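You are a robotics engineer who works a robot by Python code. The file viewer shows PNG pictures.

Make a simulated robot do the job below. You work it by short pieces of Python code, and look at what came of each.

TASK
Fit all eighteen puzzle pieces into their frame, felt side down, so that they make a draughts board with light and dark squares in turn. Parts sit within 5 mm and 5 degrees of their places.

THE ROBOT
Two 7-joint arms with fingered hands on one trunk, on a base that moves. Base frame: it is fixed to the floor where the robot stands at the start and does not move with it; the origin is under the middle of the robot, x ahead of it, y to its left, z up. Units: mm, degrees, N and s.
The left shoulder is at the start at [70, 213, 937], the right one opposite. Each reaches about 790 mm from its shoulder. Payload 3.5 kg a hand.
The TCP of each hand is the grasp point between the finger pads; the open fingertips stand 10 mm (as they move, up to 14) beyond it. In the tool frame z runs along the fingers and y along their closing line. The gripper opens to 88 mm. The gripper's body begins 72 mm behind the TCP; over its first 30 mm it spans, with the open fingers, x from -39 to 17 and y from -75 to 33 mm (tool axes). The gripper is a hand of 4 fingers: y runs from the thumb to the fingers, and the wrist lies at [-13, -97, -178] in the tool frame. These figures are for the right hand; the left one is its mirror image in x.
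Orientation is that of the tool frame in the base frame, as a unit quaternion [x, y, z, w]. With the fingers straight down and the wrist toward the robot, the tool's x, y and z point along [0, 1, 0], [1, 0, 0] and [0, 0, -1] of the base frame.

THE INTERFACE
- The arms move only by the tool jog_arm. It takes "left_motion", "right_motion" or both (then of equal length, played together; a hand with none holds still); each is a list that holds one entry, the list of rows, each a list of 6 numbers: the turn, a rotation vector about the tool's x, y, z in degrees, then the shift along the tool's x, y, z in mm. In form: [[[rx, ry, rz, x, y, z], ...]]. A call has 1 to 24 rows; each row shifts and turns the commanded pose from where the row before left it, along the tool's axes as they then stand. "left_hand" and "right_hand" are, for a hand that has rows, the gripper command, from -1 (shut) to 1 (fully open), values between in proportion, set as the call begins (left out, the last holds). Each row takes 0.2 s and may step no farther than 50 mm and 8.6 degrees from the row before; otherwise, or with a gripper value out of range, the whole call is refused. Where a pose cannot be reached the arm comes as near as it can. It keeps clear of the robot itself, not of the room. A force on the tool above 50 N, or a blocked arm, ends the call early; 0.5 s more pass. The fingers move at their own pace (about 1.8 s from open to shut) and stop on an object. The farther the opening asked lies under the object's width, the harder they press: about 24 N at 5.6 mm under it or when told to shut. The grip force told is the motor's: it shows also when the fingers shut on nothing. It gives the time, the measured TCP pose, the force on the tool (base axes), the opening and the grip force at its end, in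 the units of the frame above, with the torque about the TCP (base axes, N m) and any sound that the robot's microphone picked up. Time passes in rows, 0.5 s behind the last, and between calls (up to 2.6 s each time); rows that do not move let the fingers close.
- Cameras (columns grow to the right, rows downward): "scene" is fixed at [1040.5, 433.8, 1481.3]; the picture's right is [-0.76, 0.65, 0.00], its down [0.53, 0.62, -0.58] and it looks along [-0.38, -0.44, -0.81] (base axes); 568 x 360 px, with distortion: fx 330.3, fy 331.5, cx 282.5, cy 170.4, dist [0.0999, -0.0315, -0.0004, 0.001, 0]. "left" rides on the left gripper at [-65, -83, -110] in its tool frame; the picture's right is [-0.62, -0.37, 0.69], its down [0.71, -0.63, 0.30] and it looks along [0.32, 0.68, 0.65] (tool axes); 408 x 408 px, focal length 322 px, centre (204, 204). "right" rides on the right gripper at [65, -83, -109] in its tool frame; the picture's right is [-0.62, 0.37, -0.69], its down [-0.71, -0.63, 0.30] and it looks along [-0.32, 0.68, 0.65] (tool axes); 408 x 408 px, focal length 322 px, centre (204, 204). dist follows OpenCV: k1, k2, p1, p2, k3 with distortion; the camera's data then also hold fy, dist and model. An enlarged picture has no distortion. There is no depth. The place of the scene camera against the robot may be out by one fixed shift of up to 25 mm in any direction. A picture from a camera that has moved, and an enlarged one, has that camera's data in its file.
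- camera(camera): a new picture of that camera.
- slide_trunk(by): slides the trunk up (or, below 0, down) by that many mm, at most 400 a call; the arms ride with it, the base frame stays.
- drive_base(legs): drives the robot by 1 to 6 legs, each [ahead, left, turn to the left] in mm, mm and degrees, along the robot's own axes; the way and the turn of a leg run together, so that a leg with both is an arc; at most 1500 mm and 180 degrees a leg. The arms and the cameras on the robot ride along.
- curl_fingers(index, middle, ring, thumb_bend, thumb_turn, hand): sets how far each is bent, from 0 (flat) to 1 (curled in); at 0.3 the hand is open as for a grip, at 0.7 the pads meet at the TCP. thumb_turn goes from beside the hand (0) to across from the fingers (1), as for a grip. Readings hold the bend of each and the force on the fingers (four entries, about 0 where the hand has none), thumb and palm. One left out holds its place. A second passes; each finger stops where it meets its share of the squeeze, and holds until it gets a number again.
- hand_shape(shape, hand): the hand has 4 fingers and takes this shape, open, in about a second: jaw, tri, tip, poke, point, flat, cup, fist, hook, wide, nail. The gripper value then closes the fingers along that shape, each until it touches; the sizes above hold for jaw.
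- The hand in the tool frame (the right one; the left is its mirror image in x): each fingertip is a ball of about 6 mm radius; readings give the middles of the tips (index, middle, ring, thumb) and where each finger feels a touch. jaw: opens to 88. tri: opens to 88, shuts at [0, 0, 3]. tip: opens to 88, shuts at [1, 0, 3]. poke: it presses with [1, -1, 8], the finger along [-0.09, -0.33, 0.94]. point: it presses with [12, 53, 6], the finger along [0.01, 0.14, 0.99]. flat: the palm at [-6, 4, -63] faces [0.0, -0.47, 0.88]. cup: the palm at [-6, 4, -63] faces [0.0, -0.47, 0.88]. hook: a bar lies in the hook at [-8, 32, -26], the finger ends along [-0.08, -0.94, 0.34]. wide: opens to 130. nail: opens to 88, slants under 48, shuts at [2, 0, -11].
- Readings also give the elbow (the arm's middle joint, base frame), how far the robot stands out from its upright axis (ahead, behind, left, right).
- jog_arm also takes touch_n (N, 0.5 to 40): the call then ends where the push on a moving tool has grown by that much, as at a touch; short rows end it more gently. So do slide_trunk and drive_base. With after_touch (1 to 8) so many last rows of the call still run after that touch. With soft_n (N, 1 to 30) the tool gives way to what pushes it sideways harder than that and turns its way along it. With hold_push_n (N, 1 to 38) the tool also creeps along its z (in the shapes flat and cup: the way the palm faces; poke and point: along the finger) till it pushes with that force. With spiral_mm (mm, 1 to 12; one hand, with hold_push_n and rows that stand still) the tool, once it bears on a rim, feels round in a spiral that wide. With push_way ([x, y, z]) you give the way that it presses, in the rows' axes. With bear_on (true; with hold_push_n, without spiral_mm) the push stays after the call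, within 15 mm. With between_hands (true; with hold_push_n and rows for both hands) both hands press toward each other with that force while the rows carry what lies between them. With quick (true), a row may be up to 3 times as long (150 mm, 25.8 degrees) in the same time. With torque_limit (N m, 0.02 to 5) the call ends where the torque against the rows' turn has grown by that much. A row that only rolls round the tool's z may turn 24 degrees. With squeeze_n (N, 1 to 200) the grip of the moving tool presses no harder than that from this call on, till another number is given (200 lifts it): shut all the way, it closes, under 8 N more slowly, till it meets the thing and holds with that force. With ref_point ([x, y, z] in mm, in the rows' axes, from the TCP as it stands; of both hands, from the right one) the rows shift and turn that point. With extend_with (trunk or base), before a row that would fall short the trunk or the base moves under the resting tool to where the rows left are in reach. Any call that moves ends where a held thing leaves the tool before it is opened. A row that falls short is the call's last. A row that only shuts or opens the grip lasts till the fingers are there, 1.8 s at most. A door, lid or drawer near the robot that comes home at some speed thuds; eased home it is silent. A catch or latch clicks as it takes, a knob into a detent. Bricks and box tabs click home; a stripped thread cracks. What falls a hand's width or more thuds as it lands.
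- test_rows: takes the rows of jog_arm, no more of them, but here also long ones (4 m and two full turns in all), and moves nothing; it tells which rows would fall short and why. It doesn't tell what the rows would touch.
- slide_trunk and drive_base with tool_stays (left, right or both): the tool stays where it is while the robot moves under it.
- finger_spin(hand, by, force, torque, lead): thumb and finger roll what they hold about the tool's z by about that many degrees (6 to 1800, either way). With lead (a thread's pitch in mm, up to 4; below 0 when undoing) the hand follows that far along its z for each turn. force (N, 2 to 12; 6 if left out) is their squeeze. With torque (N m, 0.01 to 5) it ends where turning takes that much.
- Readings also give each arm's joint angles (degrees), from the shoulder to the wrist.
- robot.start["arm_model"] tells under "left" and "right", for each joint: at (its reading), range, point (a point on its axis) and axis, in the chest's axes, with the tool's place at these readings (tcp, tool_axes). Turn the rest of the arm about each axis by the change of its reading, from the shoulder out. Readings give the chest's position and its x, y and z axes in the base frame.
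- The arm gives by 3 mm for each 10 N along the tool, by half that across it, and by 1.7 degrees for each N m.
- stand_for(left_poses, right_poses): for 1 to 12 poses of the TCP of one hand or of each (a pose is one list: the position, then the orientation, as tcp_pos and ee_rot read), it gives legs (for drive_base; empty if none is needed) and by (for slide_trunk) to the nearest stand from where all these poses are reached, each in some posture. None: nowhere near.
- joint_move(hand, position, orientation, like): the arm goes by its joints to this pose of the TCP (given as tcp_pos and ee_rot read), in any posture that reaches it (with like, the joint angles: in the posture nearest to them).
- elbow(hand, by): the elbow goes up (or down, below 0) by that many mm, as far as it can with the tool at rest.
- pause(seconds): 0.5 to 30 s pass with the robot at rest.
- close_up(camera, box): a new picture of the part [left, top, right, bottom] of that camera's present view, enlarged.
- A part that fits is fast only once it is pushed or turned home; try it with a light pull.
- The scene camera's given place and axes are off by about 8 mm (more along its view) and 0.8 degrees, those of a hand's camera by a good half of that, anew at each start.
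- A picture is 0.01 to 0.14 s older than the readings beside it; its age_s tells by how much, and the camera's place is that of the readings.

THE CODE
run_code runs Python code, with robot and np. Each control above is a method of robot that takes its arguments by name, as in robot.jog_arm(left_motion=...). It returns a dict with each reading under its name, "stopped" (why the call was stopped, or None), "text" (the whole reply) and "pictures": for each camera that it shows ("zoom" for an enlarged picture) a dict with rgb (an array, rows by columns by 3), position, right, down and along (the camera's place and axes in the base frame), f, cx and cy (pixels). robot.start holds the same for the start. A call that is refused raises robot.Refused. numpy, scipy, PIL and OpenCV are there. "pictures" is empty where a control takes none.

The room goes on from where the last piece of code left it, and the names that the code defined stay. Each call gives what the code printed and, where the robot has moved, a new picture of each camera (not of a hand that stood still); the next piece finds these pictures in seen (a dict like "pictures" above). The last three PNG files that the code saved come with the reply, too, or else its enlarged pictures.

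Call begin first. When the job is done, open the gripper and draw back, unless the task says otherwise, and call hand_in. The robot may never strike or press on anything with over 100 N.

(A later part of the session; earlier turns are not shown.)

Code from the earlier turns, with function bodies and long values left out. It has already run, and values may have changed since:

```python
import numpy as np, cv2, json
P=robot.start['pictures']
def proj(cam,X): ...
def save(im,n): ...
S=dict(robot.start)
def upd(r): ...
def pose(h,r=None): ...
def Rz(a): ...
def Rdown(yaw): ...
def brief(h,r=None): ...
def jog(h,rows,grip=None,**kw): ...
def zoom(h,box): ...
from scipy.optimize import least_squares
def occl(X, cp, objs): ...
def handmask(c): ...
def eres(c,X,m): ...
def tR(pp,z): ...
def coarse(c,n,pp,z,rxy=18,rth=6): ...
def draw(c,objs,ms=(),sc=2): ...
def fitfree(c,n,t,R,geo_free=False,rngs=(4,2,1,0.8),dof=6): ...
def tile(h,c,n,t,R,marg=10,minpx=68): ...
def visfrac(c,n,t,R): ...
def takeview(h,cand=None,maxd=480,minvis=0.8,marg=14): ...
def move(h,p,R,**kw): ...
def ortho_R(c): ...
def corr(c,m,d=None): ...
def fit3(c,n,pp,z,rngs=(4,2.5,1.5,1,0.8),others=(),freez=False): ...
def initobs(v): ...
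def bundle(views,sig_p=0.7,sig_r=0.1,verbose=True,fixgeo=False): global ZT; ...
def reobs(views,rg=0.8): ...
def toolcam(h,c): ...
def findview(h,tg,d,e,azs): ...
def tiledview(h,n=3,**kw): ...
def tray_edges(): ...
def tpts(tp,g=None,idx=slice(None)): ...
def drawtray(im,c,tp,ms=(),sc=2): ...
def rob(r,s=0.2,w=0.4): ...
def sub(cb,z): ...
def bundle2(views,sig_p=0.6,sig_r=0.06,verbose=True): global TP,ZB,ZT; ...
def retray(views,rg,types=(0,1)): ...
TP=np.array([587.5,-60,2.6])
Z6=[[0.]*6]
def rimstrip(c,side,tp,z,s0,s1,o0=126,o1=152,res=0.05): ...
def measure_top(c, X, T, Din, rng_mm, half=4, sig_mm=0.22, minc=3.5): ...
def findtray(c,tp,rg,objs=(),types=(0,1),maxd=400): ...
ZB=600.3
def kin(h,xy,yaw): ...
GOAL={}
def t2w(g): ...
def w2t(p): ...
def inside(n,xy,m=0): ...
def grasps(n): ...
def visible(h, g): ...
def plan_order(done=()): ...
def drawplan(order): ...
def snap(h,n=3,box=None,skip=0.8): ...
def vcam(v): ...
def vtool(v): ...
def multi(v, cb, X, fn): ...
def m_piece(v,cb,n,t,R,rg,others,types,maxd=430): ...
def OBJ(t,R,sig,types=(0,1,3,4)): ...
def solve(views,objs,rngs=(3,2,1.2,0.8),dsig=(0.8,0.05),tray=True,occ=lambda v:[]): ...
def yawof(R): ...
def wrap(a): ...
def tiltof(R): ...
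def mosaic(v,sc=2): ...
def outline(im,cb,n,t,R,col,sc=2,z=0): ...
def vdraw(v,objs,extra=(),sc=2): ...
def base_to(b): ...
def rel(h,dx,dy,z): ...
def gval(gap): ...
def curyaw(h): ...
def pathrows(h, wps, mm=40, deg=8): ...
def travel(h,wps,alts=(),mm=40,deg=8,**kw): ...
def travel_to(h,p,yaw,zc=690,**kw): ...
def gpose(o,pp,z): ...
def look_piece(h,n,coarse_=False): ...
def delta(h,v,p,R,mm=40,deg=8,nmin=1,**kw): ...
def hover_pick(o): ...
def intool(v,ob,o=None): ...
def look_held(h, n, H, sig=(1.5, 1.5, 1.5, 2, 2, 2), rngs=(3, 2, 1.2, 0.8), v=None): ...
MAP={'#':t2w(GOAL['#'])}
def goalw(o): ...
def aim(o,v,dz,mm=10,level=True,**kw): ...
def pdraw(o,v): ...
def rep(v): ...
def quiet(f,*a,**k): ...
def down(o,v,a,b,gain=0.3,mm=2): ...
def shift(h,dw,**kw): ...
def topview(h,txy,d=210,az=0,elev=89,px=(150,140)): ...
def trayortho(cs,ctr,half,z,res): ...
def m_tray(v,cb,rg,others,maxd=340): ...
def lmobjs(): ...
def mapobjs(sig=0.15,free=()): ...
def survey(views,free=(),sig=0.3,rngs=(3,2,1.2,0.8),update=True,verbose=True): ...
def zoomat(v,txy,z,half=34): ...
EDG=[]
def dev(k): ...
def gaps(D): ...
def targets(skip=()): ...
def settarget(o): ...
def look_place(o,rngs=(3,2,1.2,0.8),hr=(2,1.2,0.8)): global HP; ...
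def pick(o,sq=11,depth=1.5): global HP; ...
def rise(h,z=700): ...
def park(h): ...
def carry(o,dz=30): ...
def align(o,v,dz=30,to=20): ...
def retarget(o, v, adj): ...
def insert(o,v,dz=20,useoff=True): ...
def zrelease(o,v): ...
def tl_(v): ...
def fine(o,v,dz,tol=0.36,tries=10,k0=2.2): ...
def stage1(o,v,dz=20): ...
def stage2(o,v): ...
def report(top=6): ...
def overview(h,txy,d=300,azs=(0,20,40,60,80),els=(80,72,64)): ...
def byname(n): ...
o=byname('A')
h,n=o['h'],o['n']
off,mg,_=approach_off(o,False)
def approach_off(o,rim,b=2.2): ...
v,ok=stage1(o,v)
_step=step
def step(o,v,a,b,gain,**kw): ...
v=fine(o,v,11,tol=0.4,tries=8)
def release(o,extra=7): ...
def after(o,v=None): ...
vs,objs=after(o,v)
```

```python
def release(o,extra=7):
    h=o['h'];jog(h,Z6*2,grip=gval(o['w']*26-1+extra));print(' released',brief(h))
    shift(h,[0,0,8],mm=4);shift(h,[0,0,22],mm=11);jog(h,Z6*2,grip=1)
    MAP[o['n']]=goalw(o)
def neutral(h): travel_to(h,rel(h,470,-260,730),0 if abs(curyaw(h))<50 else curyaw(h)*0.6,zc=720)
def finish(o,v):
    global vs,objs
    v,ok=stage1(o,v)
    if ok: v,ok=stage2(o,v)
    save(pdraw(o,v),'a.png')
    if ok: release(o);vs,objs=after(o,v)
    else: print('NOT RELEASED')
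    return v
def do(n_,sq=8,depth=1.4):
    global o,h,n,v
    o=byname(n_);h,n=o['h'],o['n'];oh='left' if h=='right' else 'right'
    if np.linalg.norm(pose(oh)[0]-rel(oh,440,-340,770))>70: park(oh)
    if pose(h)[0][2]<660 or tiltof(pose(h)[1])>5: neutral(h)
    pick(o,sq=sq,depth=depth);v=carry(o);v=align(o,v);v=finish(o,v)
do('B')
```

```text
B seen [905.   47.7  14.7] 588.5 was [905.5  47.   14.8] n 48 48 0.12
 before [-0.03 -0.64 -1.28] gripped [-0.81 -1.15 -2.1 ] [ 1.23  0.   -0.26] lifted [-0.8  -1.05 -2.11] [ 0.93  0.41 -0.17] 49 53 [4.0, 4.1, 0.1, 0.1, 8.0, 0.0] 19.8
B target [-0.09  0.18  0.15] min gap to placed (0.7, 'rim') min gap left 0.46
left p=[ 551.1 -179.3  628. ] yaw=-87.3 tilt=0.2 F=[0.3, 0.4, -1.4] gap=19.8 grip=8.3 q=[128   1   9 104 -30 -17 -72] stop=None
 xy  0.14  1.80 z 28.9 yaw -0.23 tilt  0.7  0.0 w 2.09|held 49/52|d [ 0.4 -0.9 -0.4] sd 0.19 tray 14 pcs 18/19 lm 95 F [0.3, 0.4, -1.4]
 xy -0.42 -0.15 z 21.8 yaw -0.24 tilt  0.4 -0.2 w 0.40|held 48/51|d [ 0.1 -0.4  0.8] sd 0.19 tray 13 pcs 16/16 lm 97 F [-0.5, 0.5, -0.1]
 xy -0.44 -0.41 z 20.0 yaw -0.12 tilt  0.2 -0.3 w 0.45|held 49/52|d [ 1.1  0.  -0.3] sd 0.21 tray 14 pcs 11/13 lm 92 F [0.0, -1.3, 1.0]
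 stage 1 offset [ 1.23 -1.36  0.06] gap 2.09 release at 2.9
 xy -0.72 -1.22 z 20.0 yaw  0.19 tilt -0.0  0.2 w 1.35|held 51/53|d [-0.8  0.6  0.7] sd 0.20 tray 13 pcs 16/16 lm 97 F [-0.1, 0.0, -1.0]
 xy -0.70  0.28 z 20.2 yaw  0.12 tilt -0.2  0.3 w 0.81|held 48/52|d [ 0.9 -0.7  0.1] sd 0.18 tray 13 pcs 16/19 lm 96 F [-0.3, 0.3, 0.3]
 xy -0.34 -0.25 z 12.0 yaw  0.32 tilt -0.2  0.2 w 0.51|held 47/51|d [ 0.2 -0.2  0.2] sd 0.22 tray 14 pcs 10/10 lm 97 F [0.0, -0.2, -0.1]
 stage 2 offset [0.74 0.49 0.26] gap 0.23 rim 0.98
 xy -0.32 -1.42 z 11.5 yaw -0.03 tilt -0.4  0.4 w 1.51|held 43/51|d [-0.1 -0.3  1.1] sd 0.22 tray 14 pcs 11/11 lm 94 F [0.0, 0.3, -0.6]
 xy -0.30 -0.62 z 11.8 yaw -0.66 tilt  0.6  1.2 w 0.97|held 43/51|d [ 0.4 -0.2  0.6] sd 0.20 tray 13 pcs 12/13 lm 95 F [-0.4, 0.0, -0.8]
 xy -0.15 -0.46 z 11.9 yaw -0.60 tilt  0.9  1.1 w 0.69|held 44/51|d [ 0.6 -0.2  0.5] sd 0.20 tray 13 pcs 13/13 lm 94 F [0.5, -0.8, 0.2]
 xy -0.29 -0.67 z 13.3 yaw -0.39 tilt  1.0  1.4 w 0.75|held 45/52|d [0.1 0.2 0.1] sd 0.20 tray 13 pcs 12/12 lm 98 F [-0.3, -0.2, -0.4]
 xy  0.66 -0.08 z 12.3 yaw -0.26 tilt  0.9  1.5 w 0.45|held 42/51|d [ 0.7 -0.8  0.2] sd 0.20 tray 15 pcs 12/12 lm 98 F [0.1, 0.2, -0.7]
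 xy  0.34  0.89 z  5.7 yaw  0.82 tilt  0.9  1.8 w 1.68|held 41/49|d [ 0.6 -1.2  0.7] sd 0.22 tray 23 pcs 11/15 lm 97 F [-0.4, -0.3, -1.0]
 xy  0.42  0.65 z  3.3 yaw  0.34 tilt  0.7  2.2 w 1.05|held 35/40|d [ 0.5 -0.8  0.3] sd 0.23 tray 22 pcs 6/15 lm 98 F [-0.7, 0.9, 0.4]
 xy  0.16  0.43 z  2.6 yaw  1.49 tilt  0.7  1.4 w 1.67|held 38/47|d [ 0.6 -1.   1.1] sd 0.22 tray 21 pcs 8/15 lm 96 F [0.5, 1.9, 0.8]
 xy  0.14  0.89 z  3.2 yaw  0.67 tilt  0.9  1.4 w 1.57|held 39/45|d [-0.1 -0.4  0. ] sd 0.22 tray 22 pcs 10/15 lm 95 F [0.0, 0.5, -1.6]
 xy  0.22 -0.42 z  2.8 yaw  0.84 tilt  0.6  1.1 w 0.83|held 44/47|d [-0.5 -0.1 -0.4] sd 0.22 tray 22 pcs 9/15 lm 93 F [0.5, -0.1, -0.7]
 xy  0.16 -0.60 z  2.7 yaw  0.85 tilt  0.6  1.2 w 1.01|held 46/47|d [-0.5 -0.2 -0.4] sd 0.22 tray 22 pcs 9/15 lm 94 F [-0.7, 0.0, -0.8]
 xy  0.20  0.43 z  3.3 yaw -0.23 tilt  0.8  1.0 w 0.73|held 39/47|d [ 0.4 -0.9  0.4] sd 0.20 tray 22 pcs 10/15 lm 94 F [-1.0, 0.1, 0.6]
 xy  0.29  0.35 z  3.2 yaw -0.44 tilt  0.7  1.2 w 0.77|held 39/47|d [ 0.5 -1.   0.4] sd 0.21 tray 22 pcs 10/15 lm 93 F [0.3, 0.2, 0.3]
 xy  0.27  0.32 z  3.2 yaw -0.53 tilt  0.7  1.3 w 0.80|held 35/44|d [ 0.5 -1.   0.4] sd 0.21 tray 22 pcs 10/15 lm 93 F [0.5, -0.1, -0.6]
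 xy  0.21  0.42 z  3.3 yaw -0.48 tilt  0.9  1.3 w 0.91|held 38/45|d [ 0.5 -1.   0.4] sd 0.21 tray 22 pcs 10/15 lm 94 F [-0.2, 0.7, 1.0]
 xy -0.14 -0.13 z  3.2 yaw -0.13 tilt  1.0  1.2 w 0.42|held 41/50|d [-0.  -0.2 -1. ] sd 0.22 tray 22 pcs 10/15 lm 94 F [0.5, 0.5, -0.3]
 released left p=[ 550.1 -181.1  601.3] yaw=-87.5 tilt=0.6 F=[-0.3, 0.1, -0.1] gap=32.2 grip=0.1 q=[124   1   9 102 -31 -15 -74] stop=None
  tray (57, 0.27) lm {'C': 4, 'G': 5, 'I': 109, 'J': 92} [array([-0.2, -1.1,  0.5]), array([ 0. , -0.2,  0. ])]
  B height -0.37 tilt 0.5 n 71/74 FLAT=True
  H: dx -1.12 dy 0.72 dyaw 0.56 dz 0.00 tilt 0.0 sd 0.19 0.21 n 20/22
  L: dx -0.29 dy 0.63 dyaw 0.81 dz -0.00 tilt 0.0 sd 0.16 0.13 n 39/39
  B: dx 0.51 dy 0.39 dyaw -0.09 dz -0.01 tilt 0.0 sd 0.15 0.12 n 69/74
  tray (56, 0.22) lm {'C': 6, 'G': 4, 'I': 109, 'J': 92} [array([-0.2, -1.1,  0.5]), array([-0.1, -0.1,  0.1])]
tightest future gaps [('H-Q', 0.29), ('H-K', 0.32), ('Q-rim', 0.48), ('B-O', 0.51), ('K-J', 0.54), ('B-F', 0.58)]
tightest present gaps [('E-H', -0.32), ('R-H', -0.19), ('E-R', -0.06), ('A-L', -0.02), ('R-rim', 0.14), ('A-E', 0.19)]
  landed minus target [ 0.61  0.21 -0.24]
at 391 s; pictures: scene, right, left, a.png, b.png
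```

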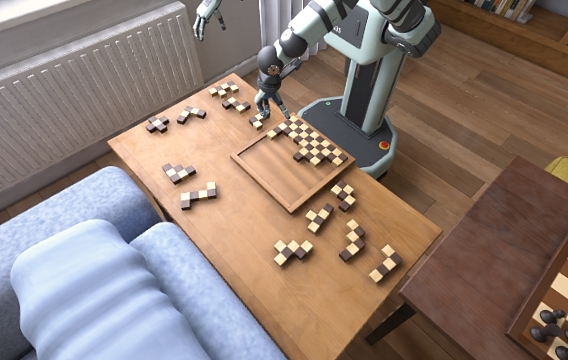

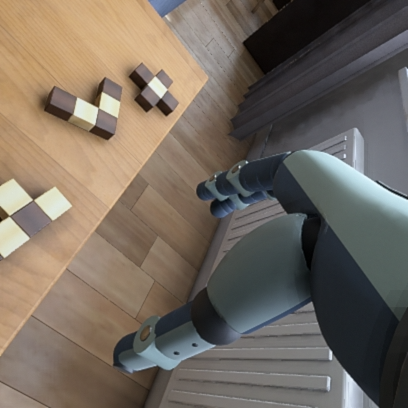

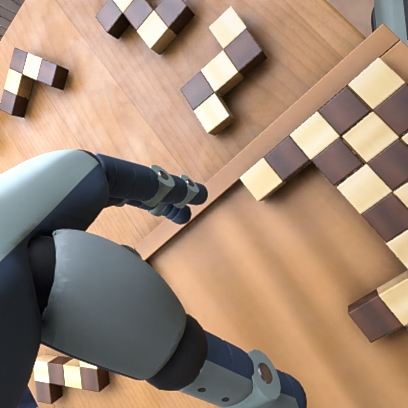

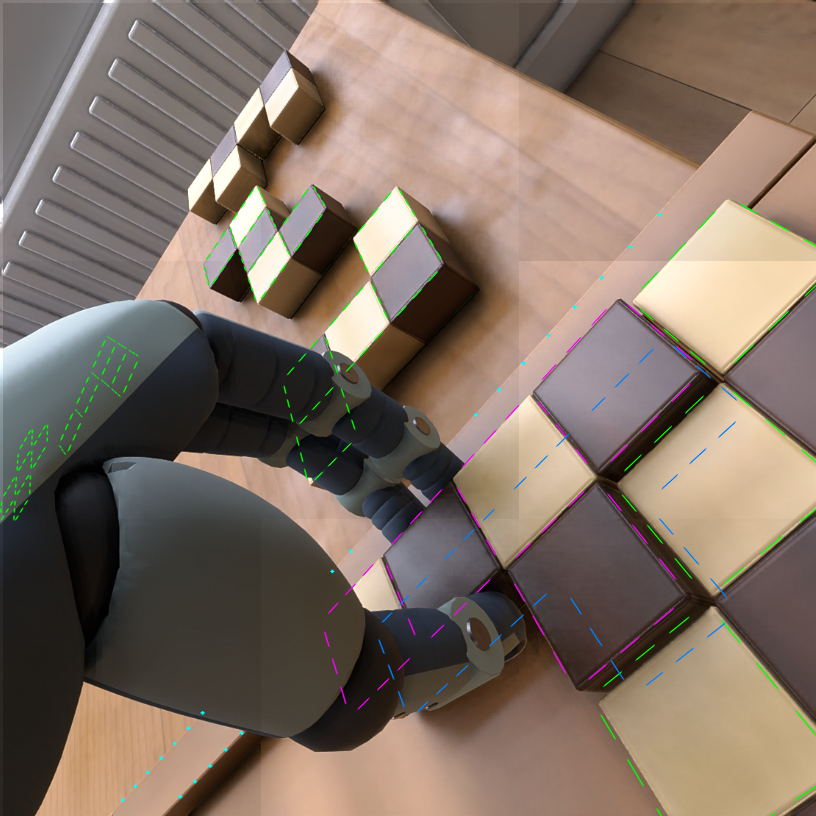

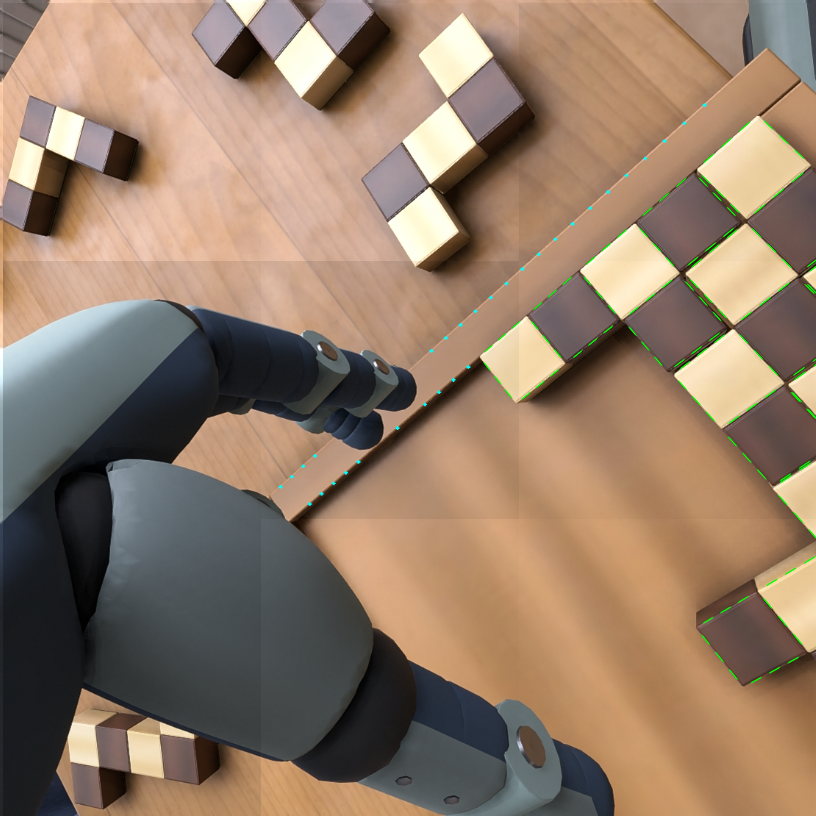

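```python
def fine(o,v,dz,tol=0.45,tries=6,k0=2.5):
    for k in range(tries):
        if v['worst']<tol+0.06*k and abs(v['e'][2]-dz)<1.0: break
        step(o,v,dz,dz,1/(k0+0.15*k));v=look_place(o,rngs=(2,1.2,0.8))
    return v
do('F')
```

```text
F seen [ 855.1 -481.5    5.7] 587.8 was [ 854.5 -481.3    5.8] n 43 41 0.06
 before [ 0.68  0.48 -1.8 ] gripped [ 0.81  1.76 -1.86] [ 0.14  0.49 -0.01] lifted [ 0.89  1.65 -1.89] [0.94 0.46 0.05] 37 42 [4.7, 3.5, 0.0, 0.0, 8.5, 0.0] 73.1
F target [0.06 0.37 0.16] min gap to placed (0.58, 'B') min gap left 0.29
right p=[ 600.7 -149.6  630.8] yaw=3.1 tilt=0.4 F=[0.1, -1.4, -0.7] gap=74.4 grip=7.5 q=[114  38  48  93  39  12 -39] stop=None
 xy -1.53  1.72 z 31.5 yaw  0.13 tilt  0.0  0.5 w 1.79|held 38/41|d [ 0.6 -0.9  0.7] sd 0.25 tray 10 pcs 8/8 lm 45 F [0.1, -1.4, -0.7]
 xy  0.11  0.34 z 21.2 yaw  0.21 tilt  0.1  0.4 w 0.46|held 37/39|d [ 0.2  0.9 -0.6] sd 0.24 tray 11 pcs 8/8 lm 51 F [0.5, 0.3, 0.6]
 xy -0.63  1.00 z 21.3 yaw -0.39 tilt  0.2  0.7 w 1.21|held 38/41|d [0.9 0.  0.3] sd 0.24 tray 11 pcs 8/8 lm 52 F [0.0, 1.1, -0.8]
 xy -0.03 -0.09 z 20.8 yaw  0.23 tilt -0.2  0.3 w 0.24|held 38/41|d [ 0.3 -0.2  0.9] sd 0.25 tray 11 pcs 7/7 lm 51 F [0.6, 0.5, -0.8]
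 stage 1 offset [1.27 1.01 0.01] gap 1.85 release at 1.8
 xy  0.33 -0.52 z 21.0 yaw  0.12 tilt -0.2  0.3 w 0.62|held 34/38|d [-0.3  0.2  0. ] sd 0.24 tray 12 pcs 8/8 lm 52 F [0.2, 1.0, 0.0]
 xy  0.34  0.26 z 21.1 yaw  0.16 tilt -0.1  0.4 w 0.34|held 38/41|d [ 0.5 -0.2  0.7] sd 0.24 tray 12 pcs 8/8 lm 54 F [0.4, 0.5, -1.0]
 xy -0.18  0.07 z 19.8 yaw  0.21 tilt -0.2  0.3 w 0.34|held 38/41|d [ 1.  -0.4 -0.7] sd 0.24 tray 11 pcs 8/8 lm 51 F [0.2, 0.5, 0.0]
 xy  0.78  0.07 z 12.7 yaw  0.16 tilt -0.1  0.4 w 0.78|held 36/41|d [-0.2 -0.8  0.4] sd 0.26 tray 10 pcs 6/6 lm 53 F [-1.4, 0.9, -0.5]
 stage 2 offset [0.74 1.01 0.04] gap 1.33 rim 1.99
 xy  0.60  0.01 z 12.9 yaw  0.21 tilt -0.2  0.5 w 0.60|held 37/41|d [ 0.3 -0.2  0.2] sd 0.26 tray 10 pcs 6/6 lm 54 F [-0.5, -0.4, -1.0]
 xy  0.82 -0.09 z  4.2 yaw -0.35 tilt  0.2  0.1 w 0.96|held 38/40|d [0.6 0.1 0.3] sd 0.26 tray 9 pcs 6/6 lm 56 F [-0.2, -0.4, -0.7]
 xy -0.54 -0.29 z  0.6 yaw -0.21 tilt  0.3 -0.1 w 0.62|held 37/41|d [0.2 1.  0.6] sd 0.23 tray 7 pcs 6/6 lm 57 F [0.8, -0.3, -0.5]
 xy -0.17  0.11 z  1.1 yaw -0.10 tilt  0.3  0.1 w 0.23|held 35/41|d [ 1.1 -0.6  0.2] sd 0.22 tray 8 pcs 5/5 lm 59 F [0.3, 0.7, -0.3]
 released right p=[ 602.4 -151.7  600. ] yaw=2.8 tilt=0.7 F=[-0.9, 0.0, -0.3] gap=81.9 grip=0.1 q=[110  37  46  91  35  14 -40] stop=None
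  tray (70, 0.18) lm {'C': 40, 'D': 6, 'G': 2, 'I': 49, 'J': 18} [array([ 0.8, -0.4,  0.2]), array([-0.1, -0.1,  0.7])]
  F height 0.25 tilt 0.4 n 78/85 FLAT=True
  L: dx -0.43 dy 0.61 dyaw 0.95 dz -0.00 tilt 0.0 sd 0.17 0.20 n 11/11
  B: dx 0.21 dy 0.32 dyaw -0.18 dz -0.00 tilt 0.0 sd 0.16 0.12 n 34/34
  F: dx -0.65 dy -0.07 dyaw 0.37 dz 0.00 tilt 0.0 sd 0.14 0.11 n 78/85
  tray (70, 0.17) lm {'C': 40, 'D': 6, 'G': 1, 'I': 49, 'J': 18} [array([ 0.7, -0.4,  0.2]), array([-0.1, -0.2,  0.7])]
tightest future gaps [('H-Q', 0.29), ('H-K', 0.3), ('B-O', 0.31), ('Q-rim', 0.48), ('K-J', 0.56), ('O-F', 0.58)]
tightest present gaps [('E-H', -0.32), ('A-L', -0.28), ('R-H', -0.19), ('E-R', -0.06), ('R-rim', 0.14), ('A-E', 0.19)]
  landed minus target [-0.71 -0.44  0.2 ]
at 424 s; pictures: scene, right, left, a.png, b.png
```

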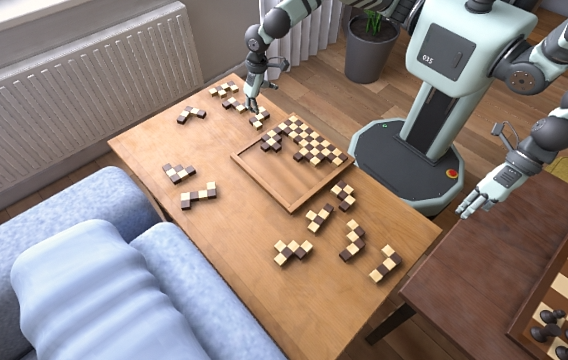

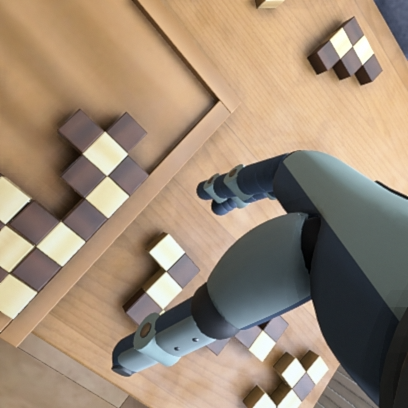

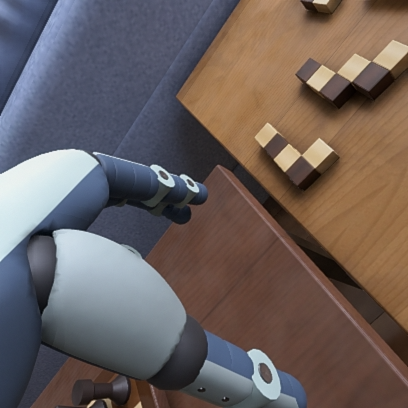

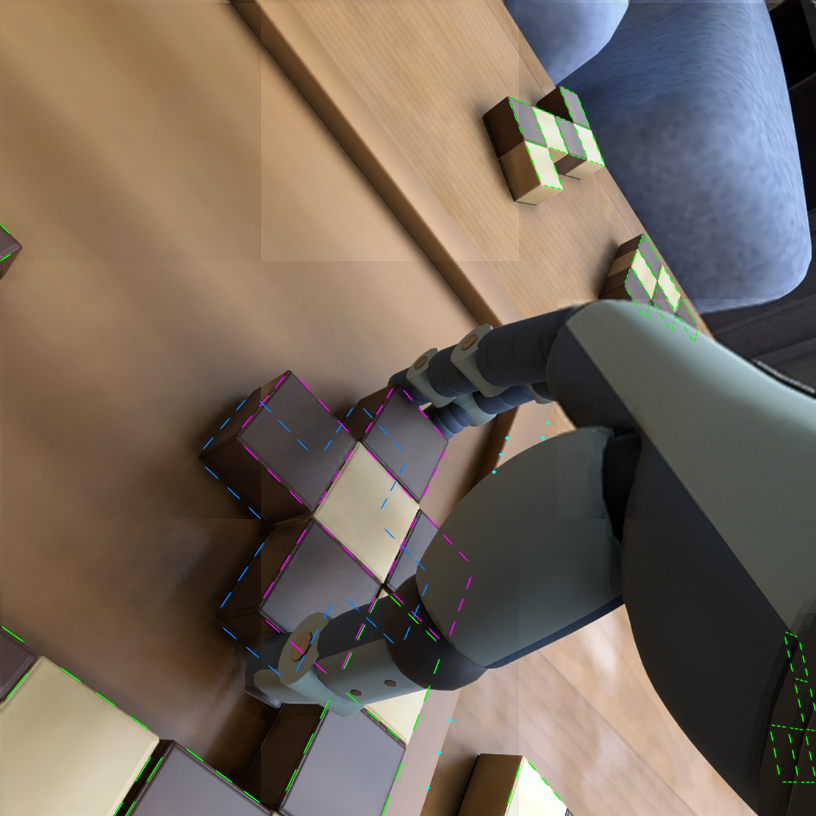

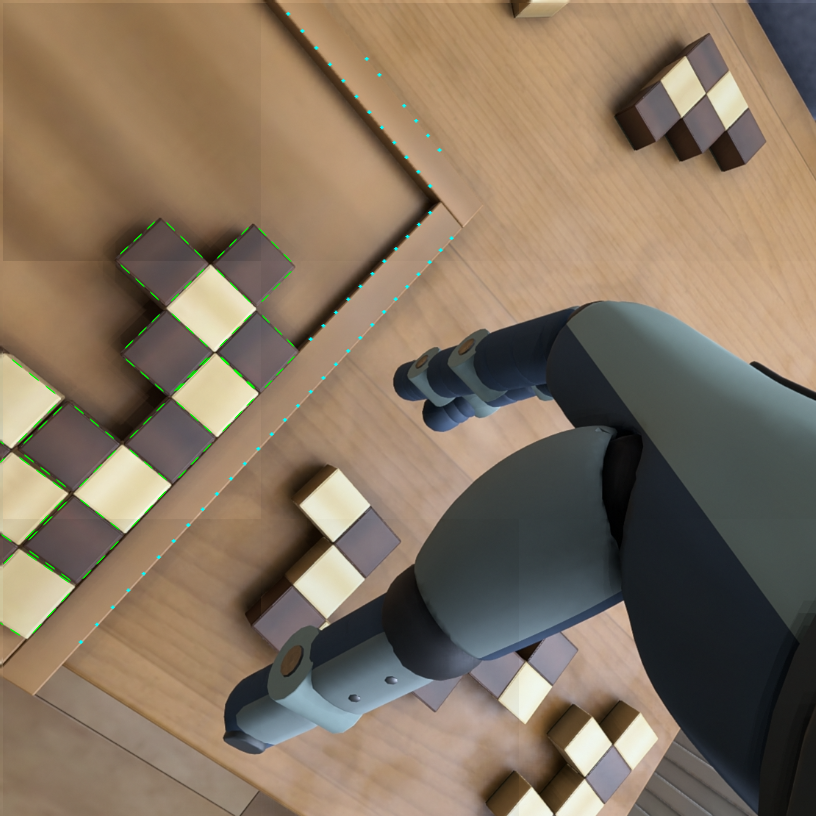

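```python
pF=np.r_[t2w(np.array([-39,-85,0]))[:2],ZB+40]
travel_to('right',pF,3,zc=650)
upd(robot.hand_shape(shape='poke',hand='right'));print(S['right_fingertips'],S['right_bend'],S['right_finger_gap'])
v=snap('right');survey([v],update=False,verbose=False);im=mosaic(v)
tc=toolcam('right',v['c'])
for tp in S['right_fingertips']:
    uv,d=proj(tc,tp);cv2.circle(im,tuple(np.int32(uv*2+.5)),int(12*322/d),(0,255,0),1,cv2.LINE_AA)
save(im,'a.png');uv,_=proj(P['scene'],pose('right')[0]+[-8,-8,30]);save(zoom('scene',[uv[0]-35,uv[1]-30,uv[0]+35,uv[1]+22])['rgb'],'b.png')
```

```text
[[1.4, 3.9, 4.0], [-8.3, -2.8, -35.3], [-21.3, -5.6, -42.7], [9.0, 0.4, -33.1]] [0.69, 0.9, 0.92, 1.0, 0.95] 0.2
  tray (5, 0.17) lm {'C': 6, 'I': 21, 'J': 11} [array([-0.4, -0.5,  0.6])]
at 427 s; pictures: scene, right, a.png, b.png
```

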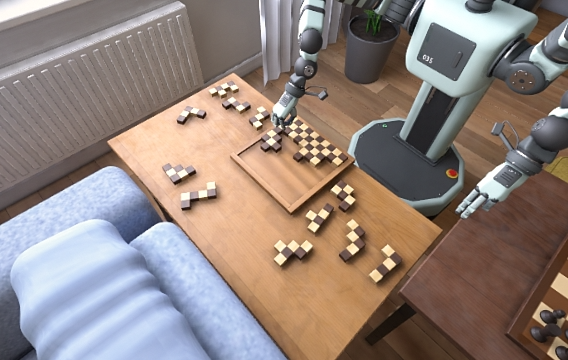

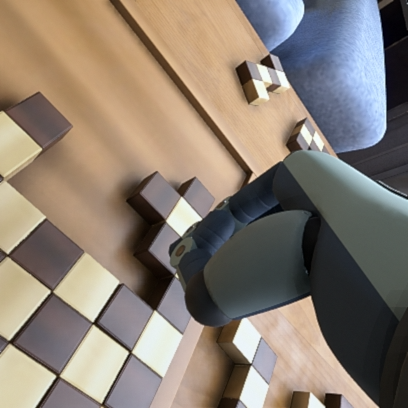

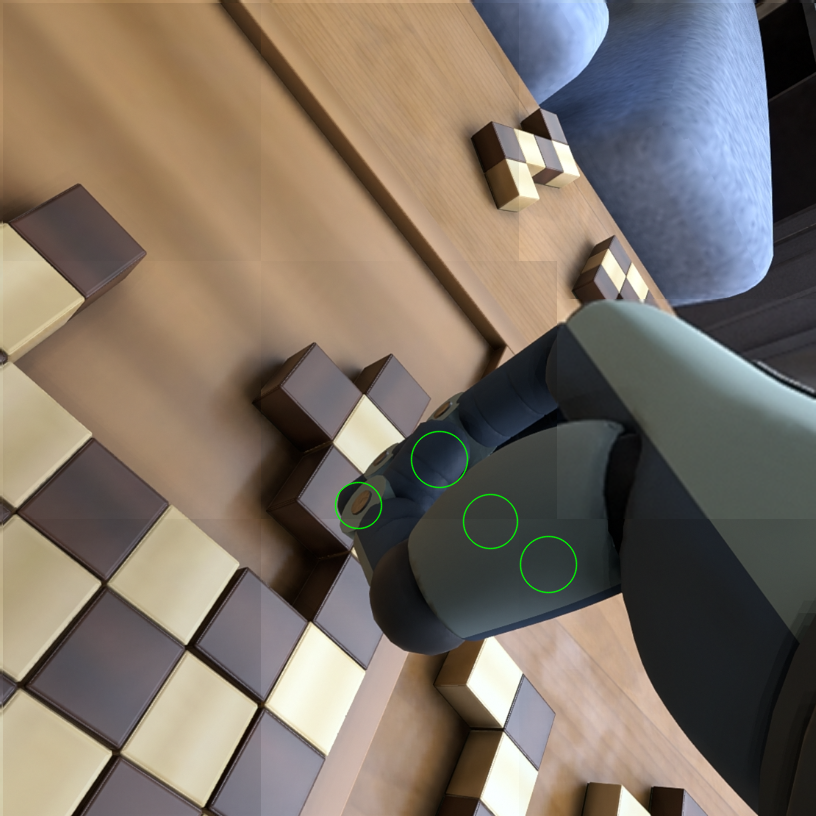

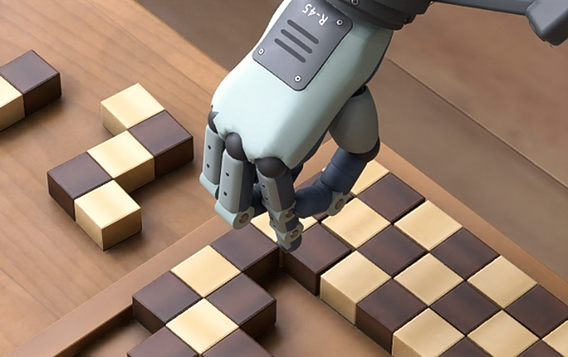

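```python
TIP={'right':np.array([1.4,2.5,3.]),'left':np.array([-1.4,2.5,3.])}
def lookmap(h,loose=(),sig=0.15):
    v=snap(h);objs=mapobjs(sig)
    for k in loose: objs[k]['sig'][[0,1,5]]=[1,1,1]
    solve([v],objs,rngs=(2.5,1.5,0.8),dsig=(0.6,0.04))
    for k in loose:
        if objs[k]['inl']>=8: MAP[k]=np.r_[objs[k]['t'][:2],yawof(objs[k]['R'])]
    return v,objs
def disp(k,p,u):
    e=dev(k);r=np.array(p)-GOAL[k][:2];return float(np.dot(u,e[:2]+np.radians(e[2])*np.array([-r[1],r[0]])))
def nudge(h,k,p,u,want,yaw,also=(),maxin=4.0):
    # push piece k at face point p (tray frame, nominal) along u until that point lies 'want' mm along u from nominal
    p=np.array(p,float);u=np.array(u,float);R=Rdown(yaw);face=0.5+disp(k,p,u)
    def tcp(s,z): return np.r_[t2w(np.r_[p+u*s,0])[:2],z]-R@TIP[h]
    s=face-12.5;travel_to(h,tcp(s,ZB+14),yaw,zc=ZB+45 if pose(h)[0][2]<ZB+50 else 660,mm=15)
    v,objs=lookmap(h,[k]);r=delta(h,v,tcp(s,ZB-3.5),R,mm=4,touch_n=2.5)
    if r['stopped']: shift(h,[0,0,20],mm=10);raise RuntimeError(r['stopped'])
    v,objs=lookmap(h,[k]);d0=disp(k,p,u);print(f' nudge {k}: at {d0:.2f}, want {want}, n {objs[k]["inl"]}');U=Rz(TP[2])@np.r_[u,0];adv=0;st=3.0
    while adv<6.5+maxin:
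        r=shift(h,U*st,mm=1.5);adv+=st;v,objs=lookmap(h,[k]+list(also));d=disp(k,p,u);F=np.array(S[h+'_ft_force'])@U
        print(f'   adv {adv:.1f} at {d:.2f} dev {np.round(dev(k),2)} n {objs[k]["inl"]} F {F:.1f}')
        if d>want-0.25 or F<-2.5 or r['stopped']: break
        st=float(np.clip(want-d,0.6,1.2))
    shift(h,-U*3,mm=3);shift(h,[0,0,24],mm=8);v,objs=lookmap(h,[k]+list(also));print('   after',np.round(dev(k),2));return v,objs
v,objs=nudge('right','F',[-26,-91],[1,0],0.9,3);report();save(vdraw(v,{k:objs[k] for k in MAP}),'a.png')
```

```text
nudge F: at -0.61, want 0.9, n 31
   adv 3.0 at -0.42 dev [-0.42 -0.34  0.63] n 30 F -0.1
   adv 4.2 at -0.49 dev [-0.49 -0.27  0.55] n 29 F 0.1
   adv 5.4 at -0.47 dev [-0.47 -0.3   0.58] n 29 F -0.2
   adv 6.6 at -0.52 dev [-0.52 -0.3   0.57] n 29 F -0.6
   adv 7.8 at -0.51 dev [-0.51 -0.31  0.57] n 29 F 0.2
   adv 9.0 at -0.50 dev [-0.5  -0.27  0.58] n 29 F 0.0
   adv 10.2 at -0.50 dev [-0.5  -0.28  0.55] n 29 F -0.2
   adv 11.4 at 0.66 dev [ 0.66 -0.15  0.17] n 28 F 0.2
   after [ 0.67 -0.05  0.08]
tightest future gaps [('H-Q', 0.28), ('H-K', 0.3), ('P-rim', 0.4), ('F-M', 0.42), ('Q-rim', 0.49), ('F-P', 0.52)]
tightest present gaps [('E-H', -0.32), ('A-L', -0.28), ('R-H', -0.19), ('E-R', -0.06), ('R-rim', 0.14), ('A-E', 0.19)]
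at 436 s; pictures: scene, right, a.png
```

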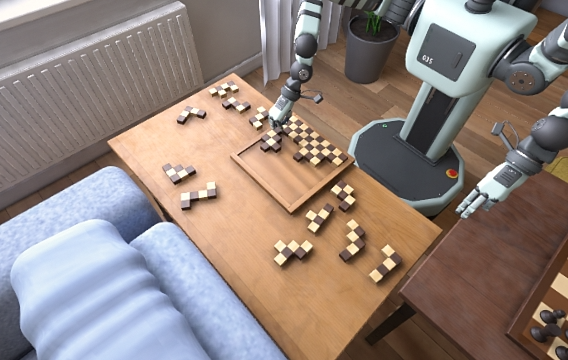

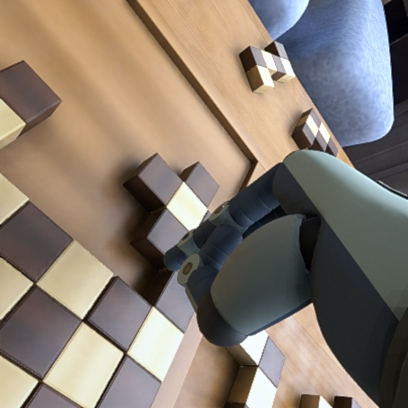

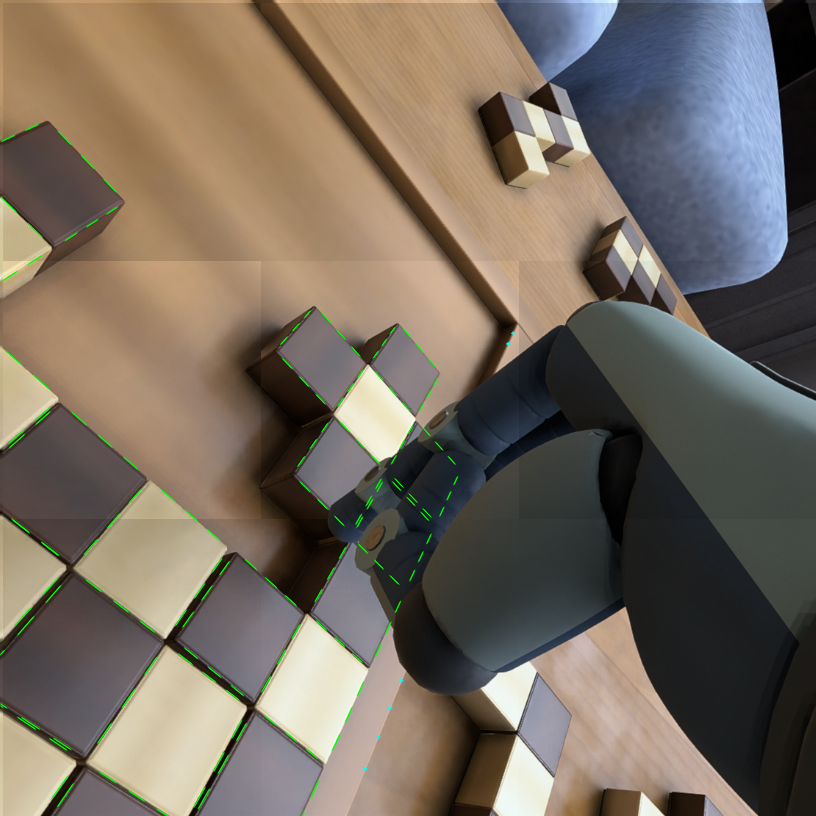

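```python
TIP={'right':np.array([1.4,-1.0,3.]),'left':np.array([-1.4,-1.0,3.])}
shift('right',[0,0,50],mm=25);upd(robot.hand_shape(shape='tri',hand='right'))
do('O',sq=9)
```

```text
O seen [643.6 268.7  -2.5] 587.0 was [645.1 268.   -2.4] n 45 44 0.13
 before [-0.29 -0.27 -1.25] gripped [-1.19  1.92 -1.27] [0.63 0.5  0.81] lifted [-1.36  1.72 -1.25] [1.03 3.48 0.68] 48 49 [4.6, 3.9, 0.0, 0.0, 8.5, 0.0] 76.1
O target [0.11 0.21 0.09] min gap to placed (0.83, 'B') min gap left 0.28
left p=[597.5 -97.4 626.2] yaw=3.4 tilt=0.3 F=[0.0, -0.1, -0.5] gap=73.8 grip=9.2 q=[132 -10  10 105  11   9  15] stop=None
 xy -0.65  0.81 z 26.7 yaw -0.51 tilt  2.6  1.2 w 1.66|held 48/51|d [ 0.3  0.1 -0.2] sd 0.19 tray 19 pcs 29/32 lm 71 F [0.0, -0.1, -0.5]
 xy  0.53  0.43 z 21.7 yaw  0.08 tilt  0.3 -0.0 w 0.58|held 48/51|d [0.4 0.1 0.1] sd 0.20 tray 19 pcs 29/31 lm 61 F [0.0, 0.2, -0.5]
 xy  1.07 -0.49 z 20.7 yaw  0.79 tilt  0.0 -0.1 w 1.56|held 47/49|d [-1.3  0.1 -0.7] sd 0.20 tray 19 pcs 26/29 lm 60 F [-0.6, -0.2, -0.6]
 xy  0.22 -0.15 z 19.3 yaw  0.12 tilt  0.2  0.0 w 0.29|held 48/50|d [ 1.2 -0.7 -0.4] sd 0.20 tray 19 pcs 30/30 lm 59 F [0.2, 0.4, -0.3]
 stage 1 offset [0.12 1.24 0.16] gap 1.02 release at 1.8
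 xy -0.25  0.35 z 19.9 yaw -0.21 tilt  0.2  0.2 w 0.49|held 49/50|d [ 0.8 -0.5 -0.6] sd 0.20 tray 19 pcs 29/31 lm 59 F [-1.1, -0.3, 0.2]
 xy  0.76 -0.35 z 20.3 yaw -0.18 tilt  0.2  0.1 w 0.79|held 49/50|d [0.9 0.6 0.5] sd 0.20 tray 19 pcs 29/31 lm 60 F [-0.3, 0.0, -0.1]
 xy  0.64 -0.46 z 20.1 yaw -0.18 tilt  0.2  0.2 w 0.66|held 50/50|d [0.9 0.6 0.4] sd 0.20 tray 19 pcs 29/31 lm 60 F [-0.2, -0.5, -0.5]
 xy  0.55 -0.48 z 20.0 yaw -0.18 tilt  0.2  0.2 w 0.59|held 50/50|d [0.9 0.6 0.5] sd 0.20 tray 19 pcs 29/31 lm 60 F [-0.3, -0.6, 0.6]
 xy -0.18  0.02 z 12.5 yaw  0.01 tilt  0.2  0.3 w 0.24|held 49/50|d [0.1 0.6 0.6] sd 0.20 tray 20 pcs 26/29 lm 54 F [1.0, 1.0, -1.2]
 xy -0.27 -0.11 z  1.7 yaw  0.01 tilt  0.3  0.3 w 0.34|held 46/47|d [ 0.1 -0.2 -1. ] sd 0.22 tray 20 pcs 28/28 lm 47 F [-0.3, -0.1, 0.2]
 xy -0.07  1.01 z  1.8 yaw  0.17 tilt  0.3  0.3 w 1.21|held 44/47|d [ 0.1 -0.2 -1. ] sd 0.21 tray 20 pcs 29/29 lm 47 F [-0.6, 0.1, -0.6]
 xy -0.02  1.00 z  1.8 yaw  0.17 tilt  0.3  0.3 w 1.20|held 44/47|d [ 0.2 -0.2 -1.1] sd 0.22 tray 20 pcs 28/28 lm 47 F [0.0, 0.0, -0.3]
 xy -0.85  0.31 z  2.2 yaw  0.24 tilt  0.2  0.3 w 0.98|held 46/47|d [1.3 0.7 0.4] sd 0.22 tray 20 pcs 29/30 lm 48 F [0.6, 0.4, -0.5]
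 xy -0.20 -0.39 z  1.5 yaw  0.18 tilt  0.4  0.4 w 0.41|held 44/46|d [ 0.4  0.7 -0.5] sd 0.21 tray 20 pcs 30/31 lm 49 F [-0.8, -0.4, -0.9]
 released left p=[ 599.5 -100.   600.1] yaw=3.9 tilt=2.0 F=[0.9, 0.3, 0.4] gap=80.9 grip=0.1 q=[128  -9   9 104  10  14  16] stop=None
  tray (65, 0.23) lm {'C': 52, 'P': 19, 'Q': 19} [array([1.9, 0.4, 0.6]), array([ 1.2,  0.5, -0.4])]
  O height 0.21 tilt 0.5 n 65/70 FLAT=True
  R: dx -0.84 dy -0.12 dyaw 0.14 dz 0.00 tilt 0.0 sd 0.16 0.18 n 19/21
  E: dx -0.56 dy 0.29 dyaw -0.37 dz 0.00 tilt 0.0 sd 0.18 0.18 n 15/15
  H: dx -0.83 dy 0.76 dyaw 0.41 dz -0.00 tilt 0.0 sd 0.12 0.14 n 44/45
  L: dx -0.23 dy 0.64 dyaw 0.89 dz -0.00 tilt 0.0 sd 0.23 0.23 n 8/8
  A: dx -0.31 dy 0.88 dyaw 0.48 dz 0.00 tilt 0.0 sd 0.17 0.19 n 12/12
  B: dx 0.15 dy 0.23 dyaw -0.12 dz 0.00 tilt 0.0 sd 0.18 0.28 n 7/8
  F: dx 0.64 dy -0.14 dyaw 0.08 dz -0.01 tilt 0.0 sd 0.14 0.12 n 57/60
  O: dx -0.77 dy -0.22 dyaw 0.34 dz -0.01 tilt 0.0 sd 0.13 0.13 n 67/70
  tray (65, 0.24) lm {'C': 52, 'P': 19, 'Q': 19} [array([1.9, 0.4, 0.7]), array([ 1.2,  0.4, -0.3])]
tightest future gaps [('H-Q', 0.3), ('H-K', 0.32), ('F-M', 0.39), ('P-rim', 0.41), ('Q-rim', 0.47), ('F-P', 0.55)]
tightest present gaps [('R-rim', -0.24), ('A-rim', -0.11), ('#-R', -0.06), ('B-O', 0.05), ('A-L', 0.06), ('A-E', 0.06)]
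  landed minus target [-0.88 -0.43  0.25]
at 470 s; pictures: scene, right, left, a.png, b.png
```

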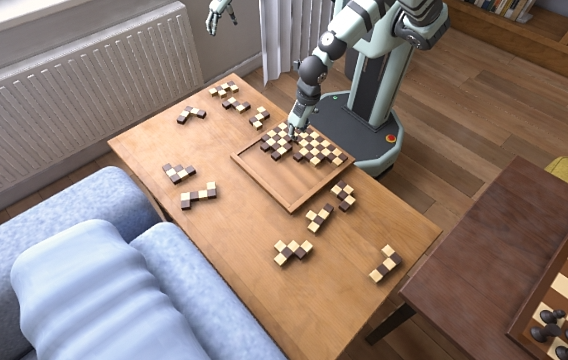

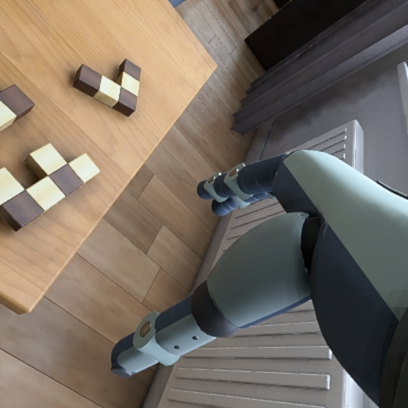

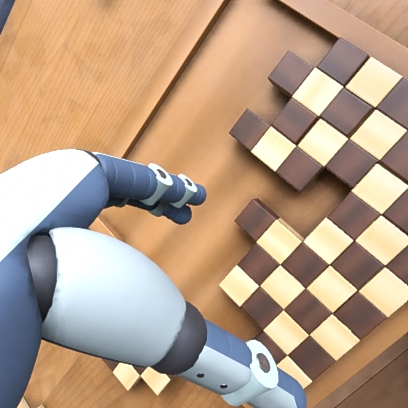

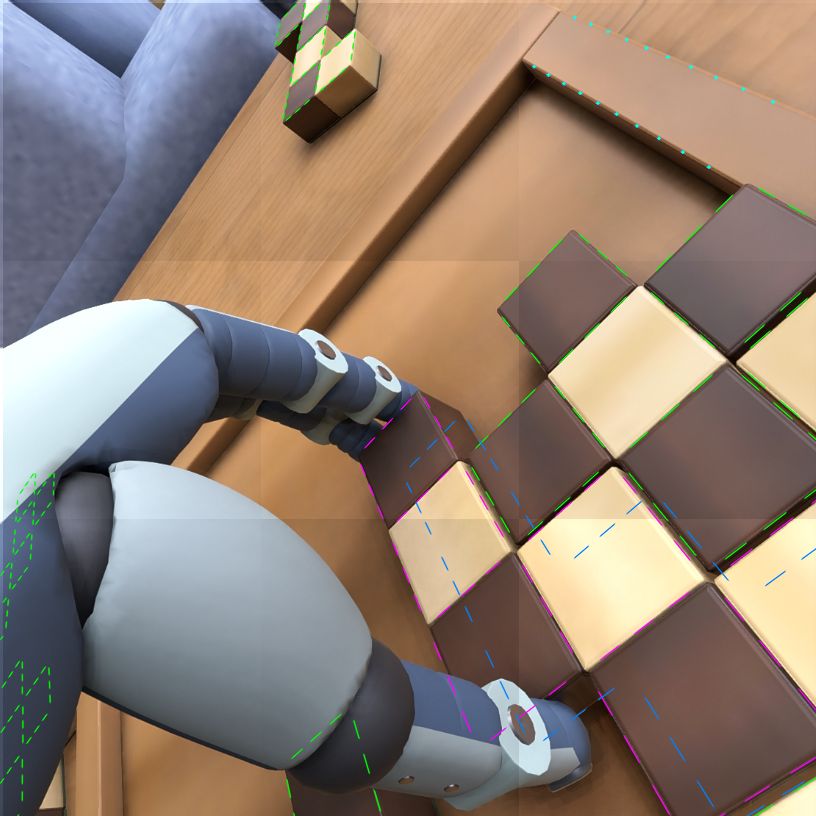

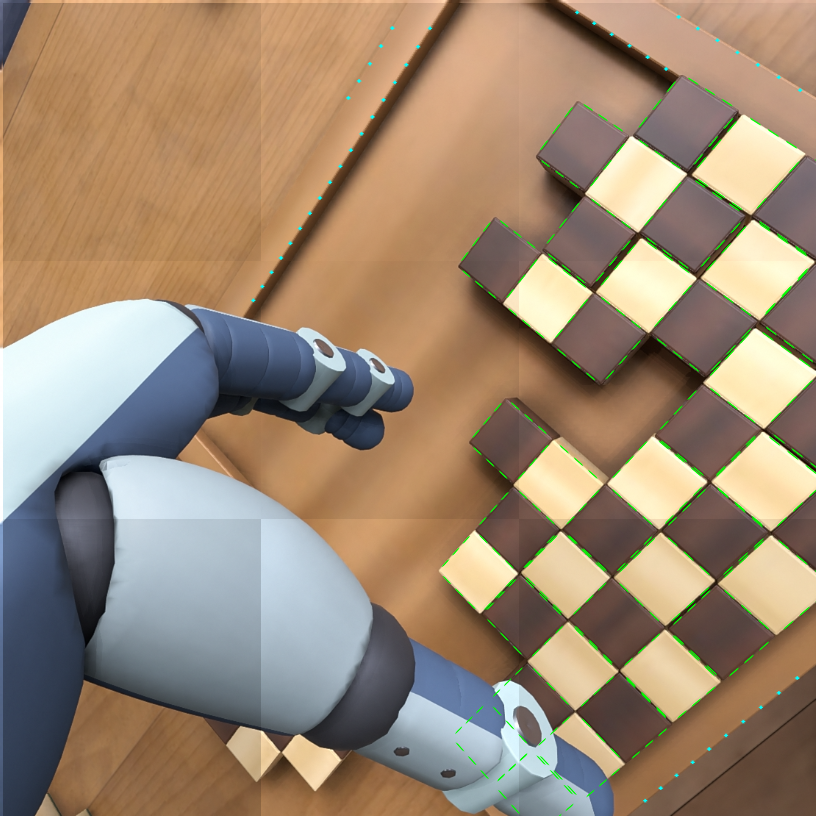

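```python
o=byname('P');h,n=o['h'],o['n'];neutral(h);pick(o,sq=8,depth=1.4);print(brief(h));v=carry(o);v=align(o,v);save(pdraw(o,v),'b.png')
```

```text
P seen [670.  153.8  12.2] 587.8 was [670.7 155.   12.2] n 48 47 0.04
 before [ 0.21  0.42 -1.01] gripped [ 0.36  0.02 -1.16] [ 0.4   0.26 -0.02] lifted [ 0.17 -0.19 -1.07] [0.42 2.13 0.44] 45 48 [4.1, 3.6, 0.1, 0.1, 7.8, 0.0] 20.1
left p=[656.2 157.1 603.1] yaw=101.9 tilt=0.5 F=[0.3, 0.5, -0.4] gap=20.1 grip=8.0 q=[130  -7   1 116  34 -22  97] stop=None
P target [0.23 0.2  0.03] min gap to placed (0.41, 'rim') min gap left 0.3
left p=[ 678.  -175.1  628.8] yaw=-86.6 tilt=0.2 F=[0.6, 0.3, -0.7] gap=19.5 grip=8.0 q=[128   8  28 115 -10  -8 -74] stop=None
 xy -2.89  0.19 z 28.0 yaw  0.17 tilt -0.3 -3.3 w 2.25|held 47/48|d [ 0.7 -1.  -0.1] sd 0.20 tray 10 pcs 10/12 lm 163 F [0.6, 0.3, -0.7]
 xy  0.22 -0.58 z 22.4 yaw -0.03 tilt  1.2 -0.2 w 0.35|held 47/53|d [1.7 0.1 0. ] sd 0.18 tray 10 pcs 13/13 lm 149 F [0.1, 0.5, -0.2]
 xy  0.36  0.14 z 19.8 yaw  0.00 tilt  0.7 -0.2 w 0.41|held 48/53|d [ 0.1 -1.4  0.9] sd 0.20 tray 10 pcs 7/9 lm 146 F [0.0, 0.4, 0.4]
at 494 s; pictures: scene, right, left, a.png, b.png
```

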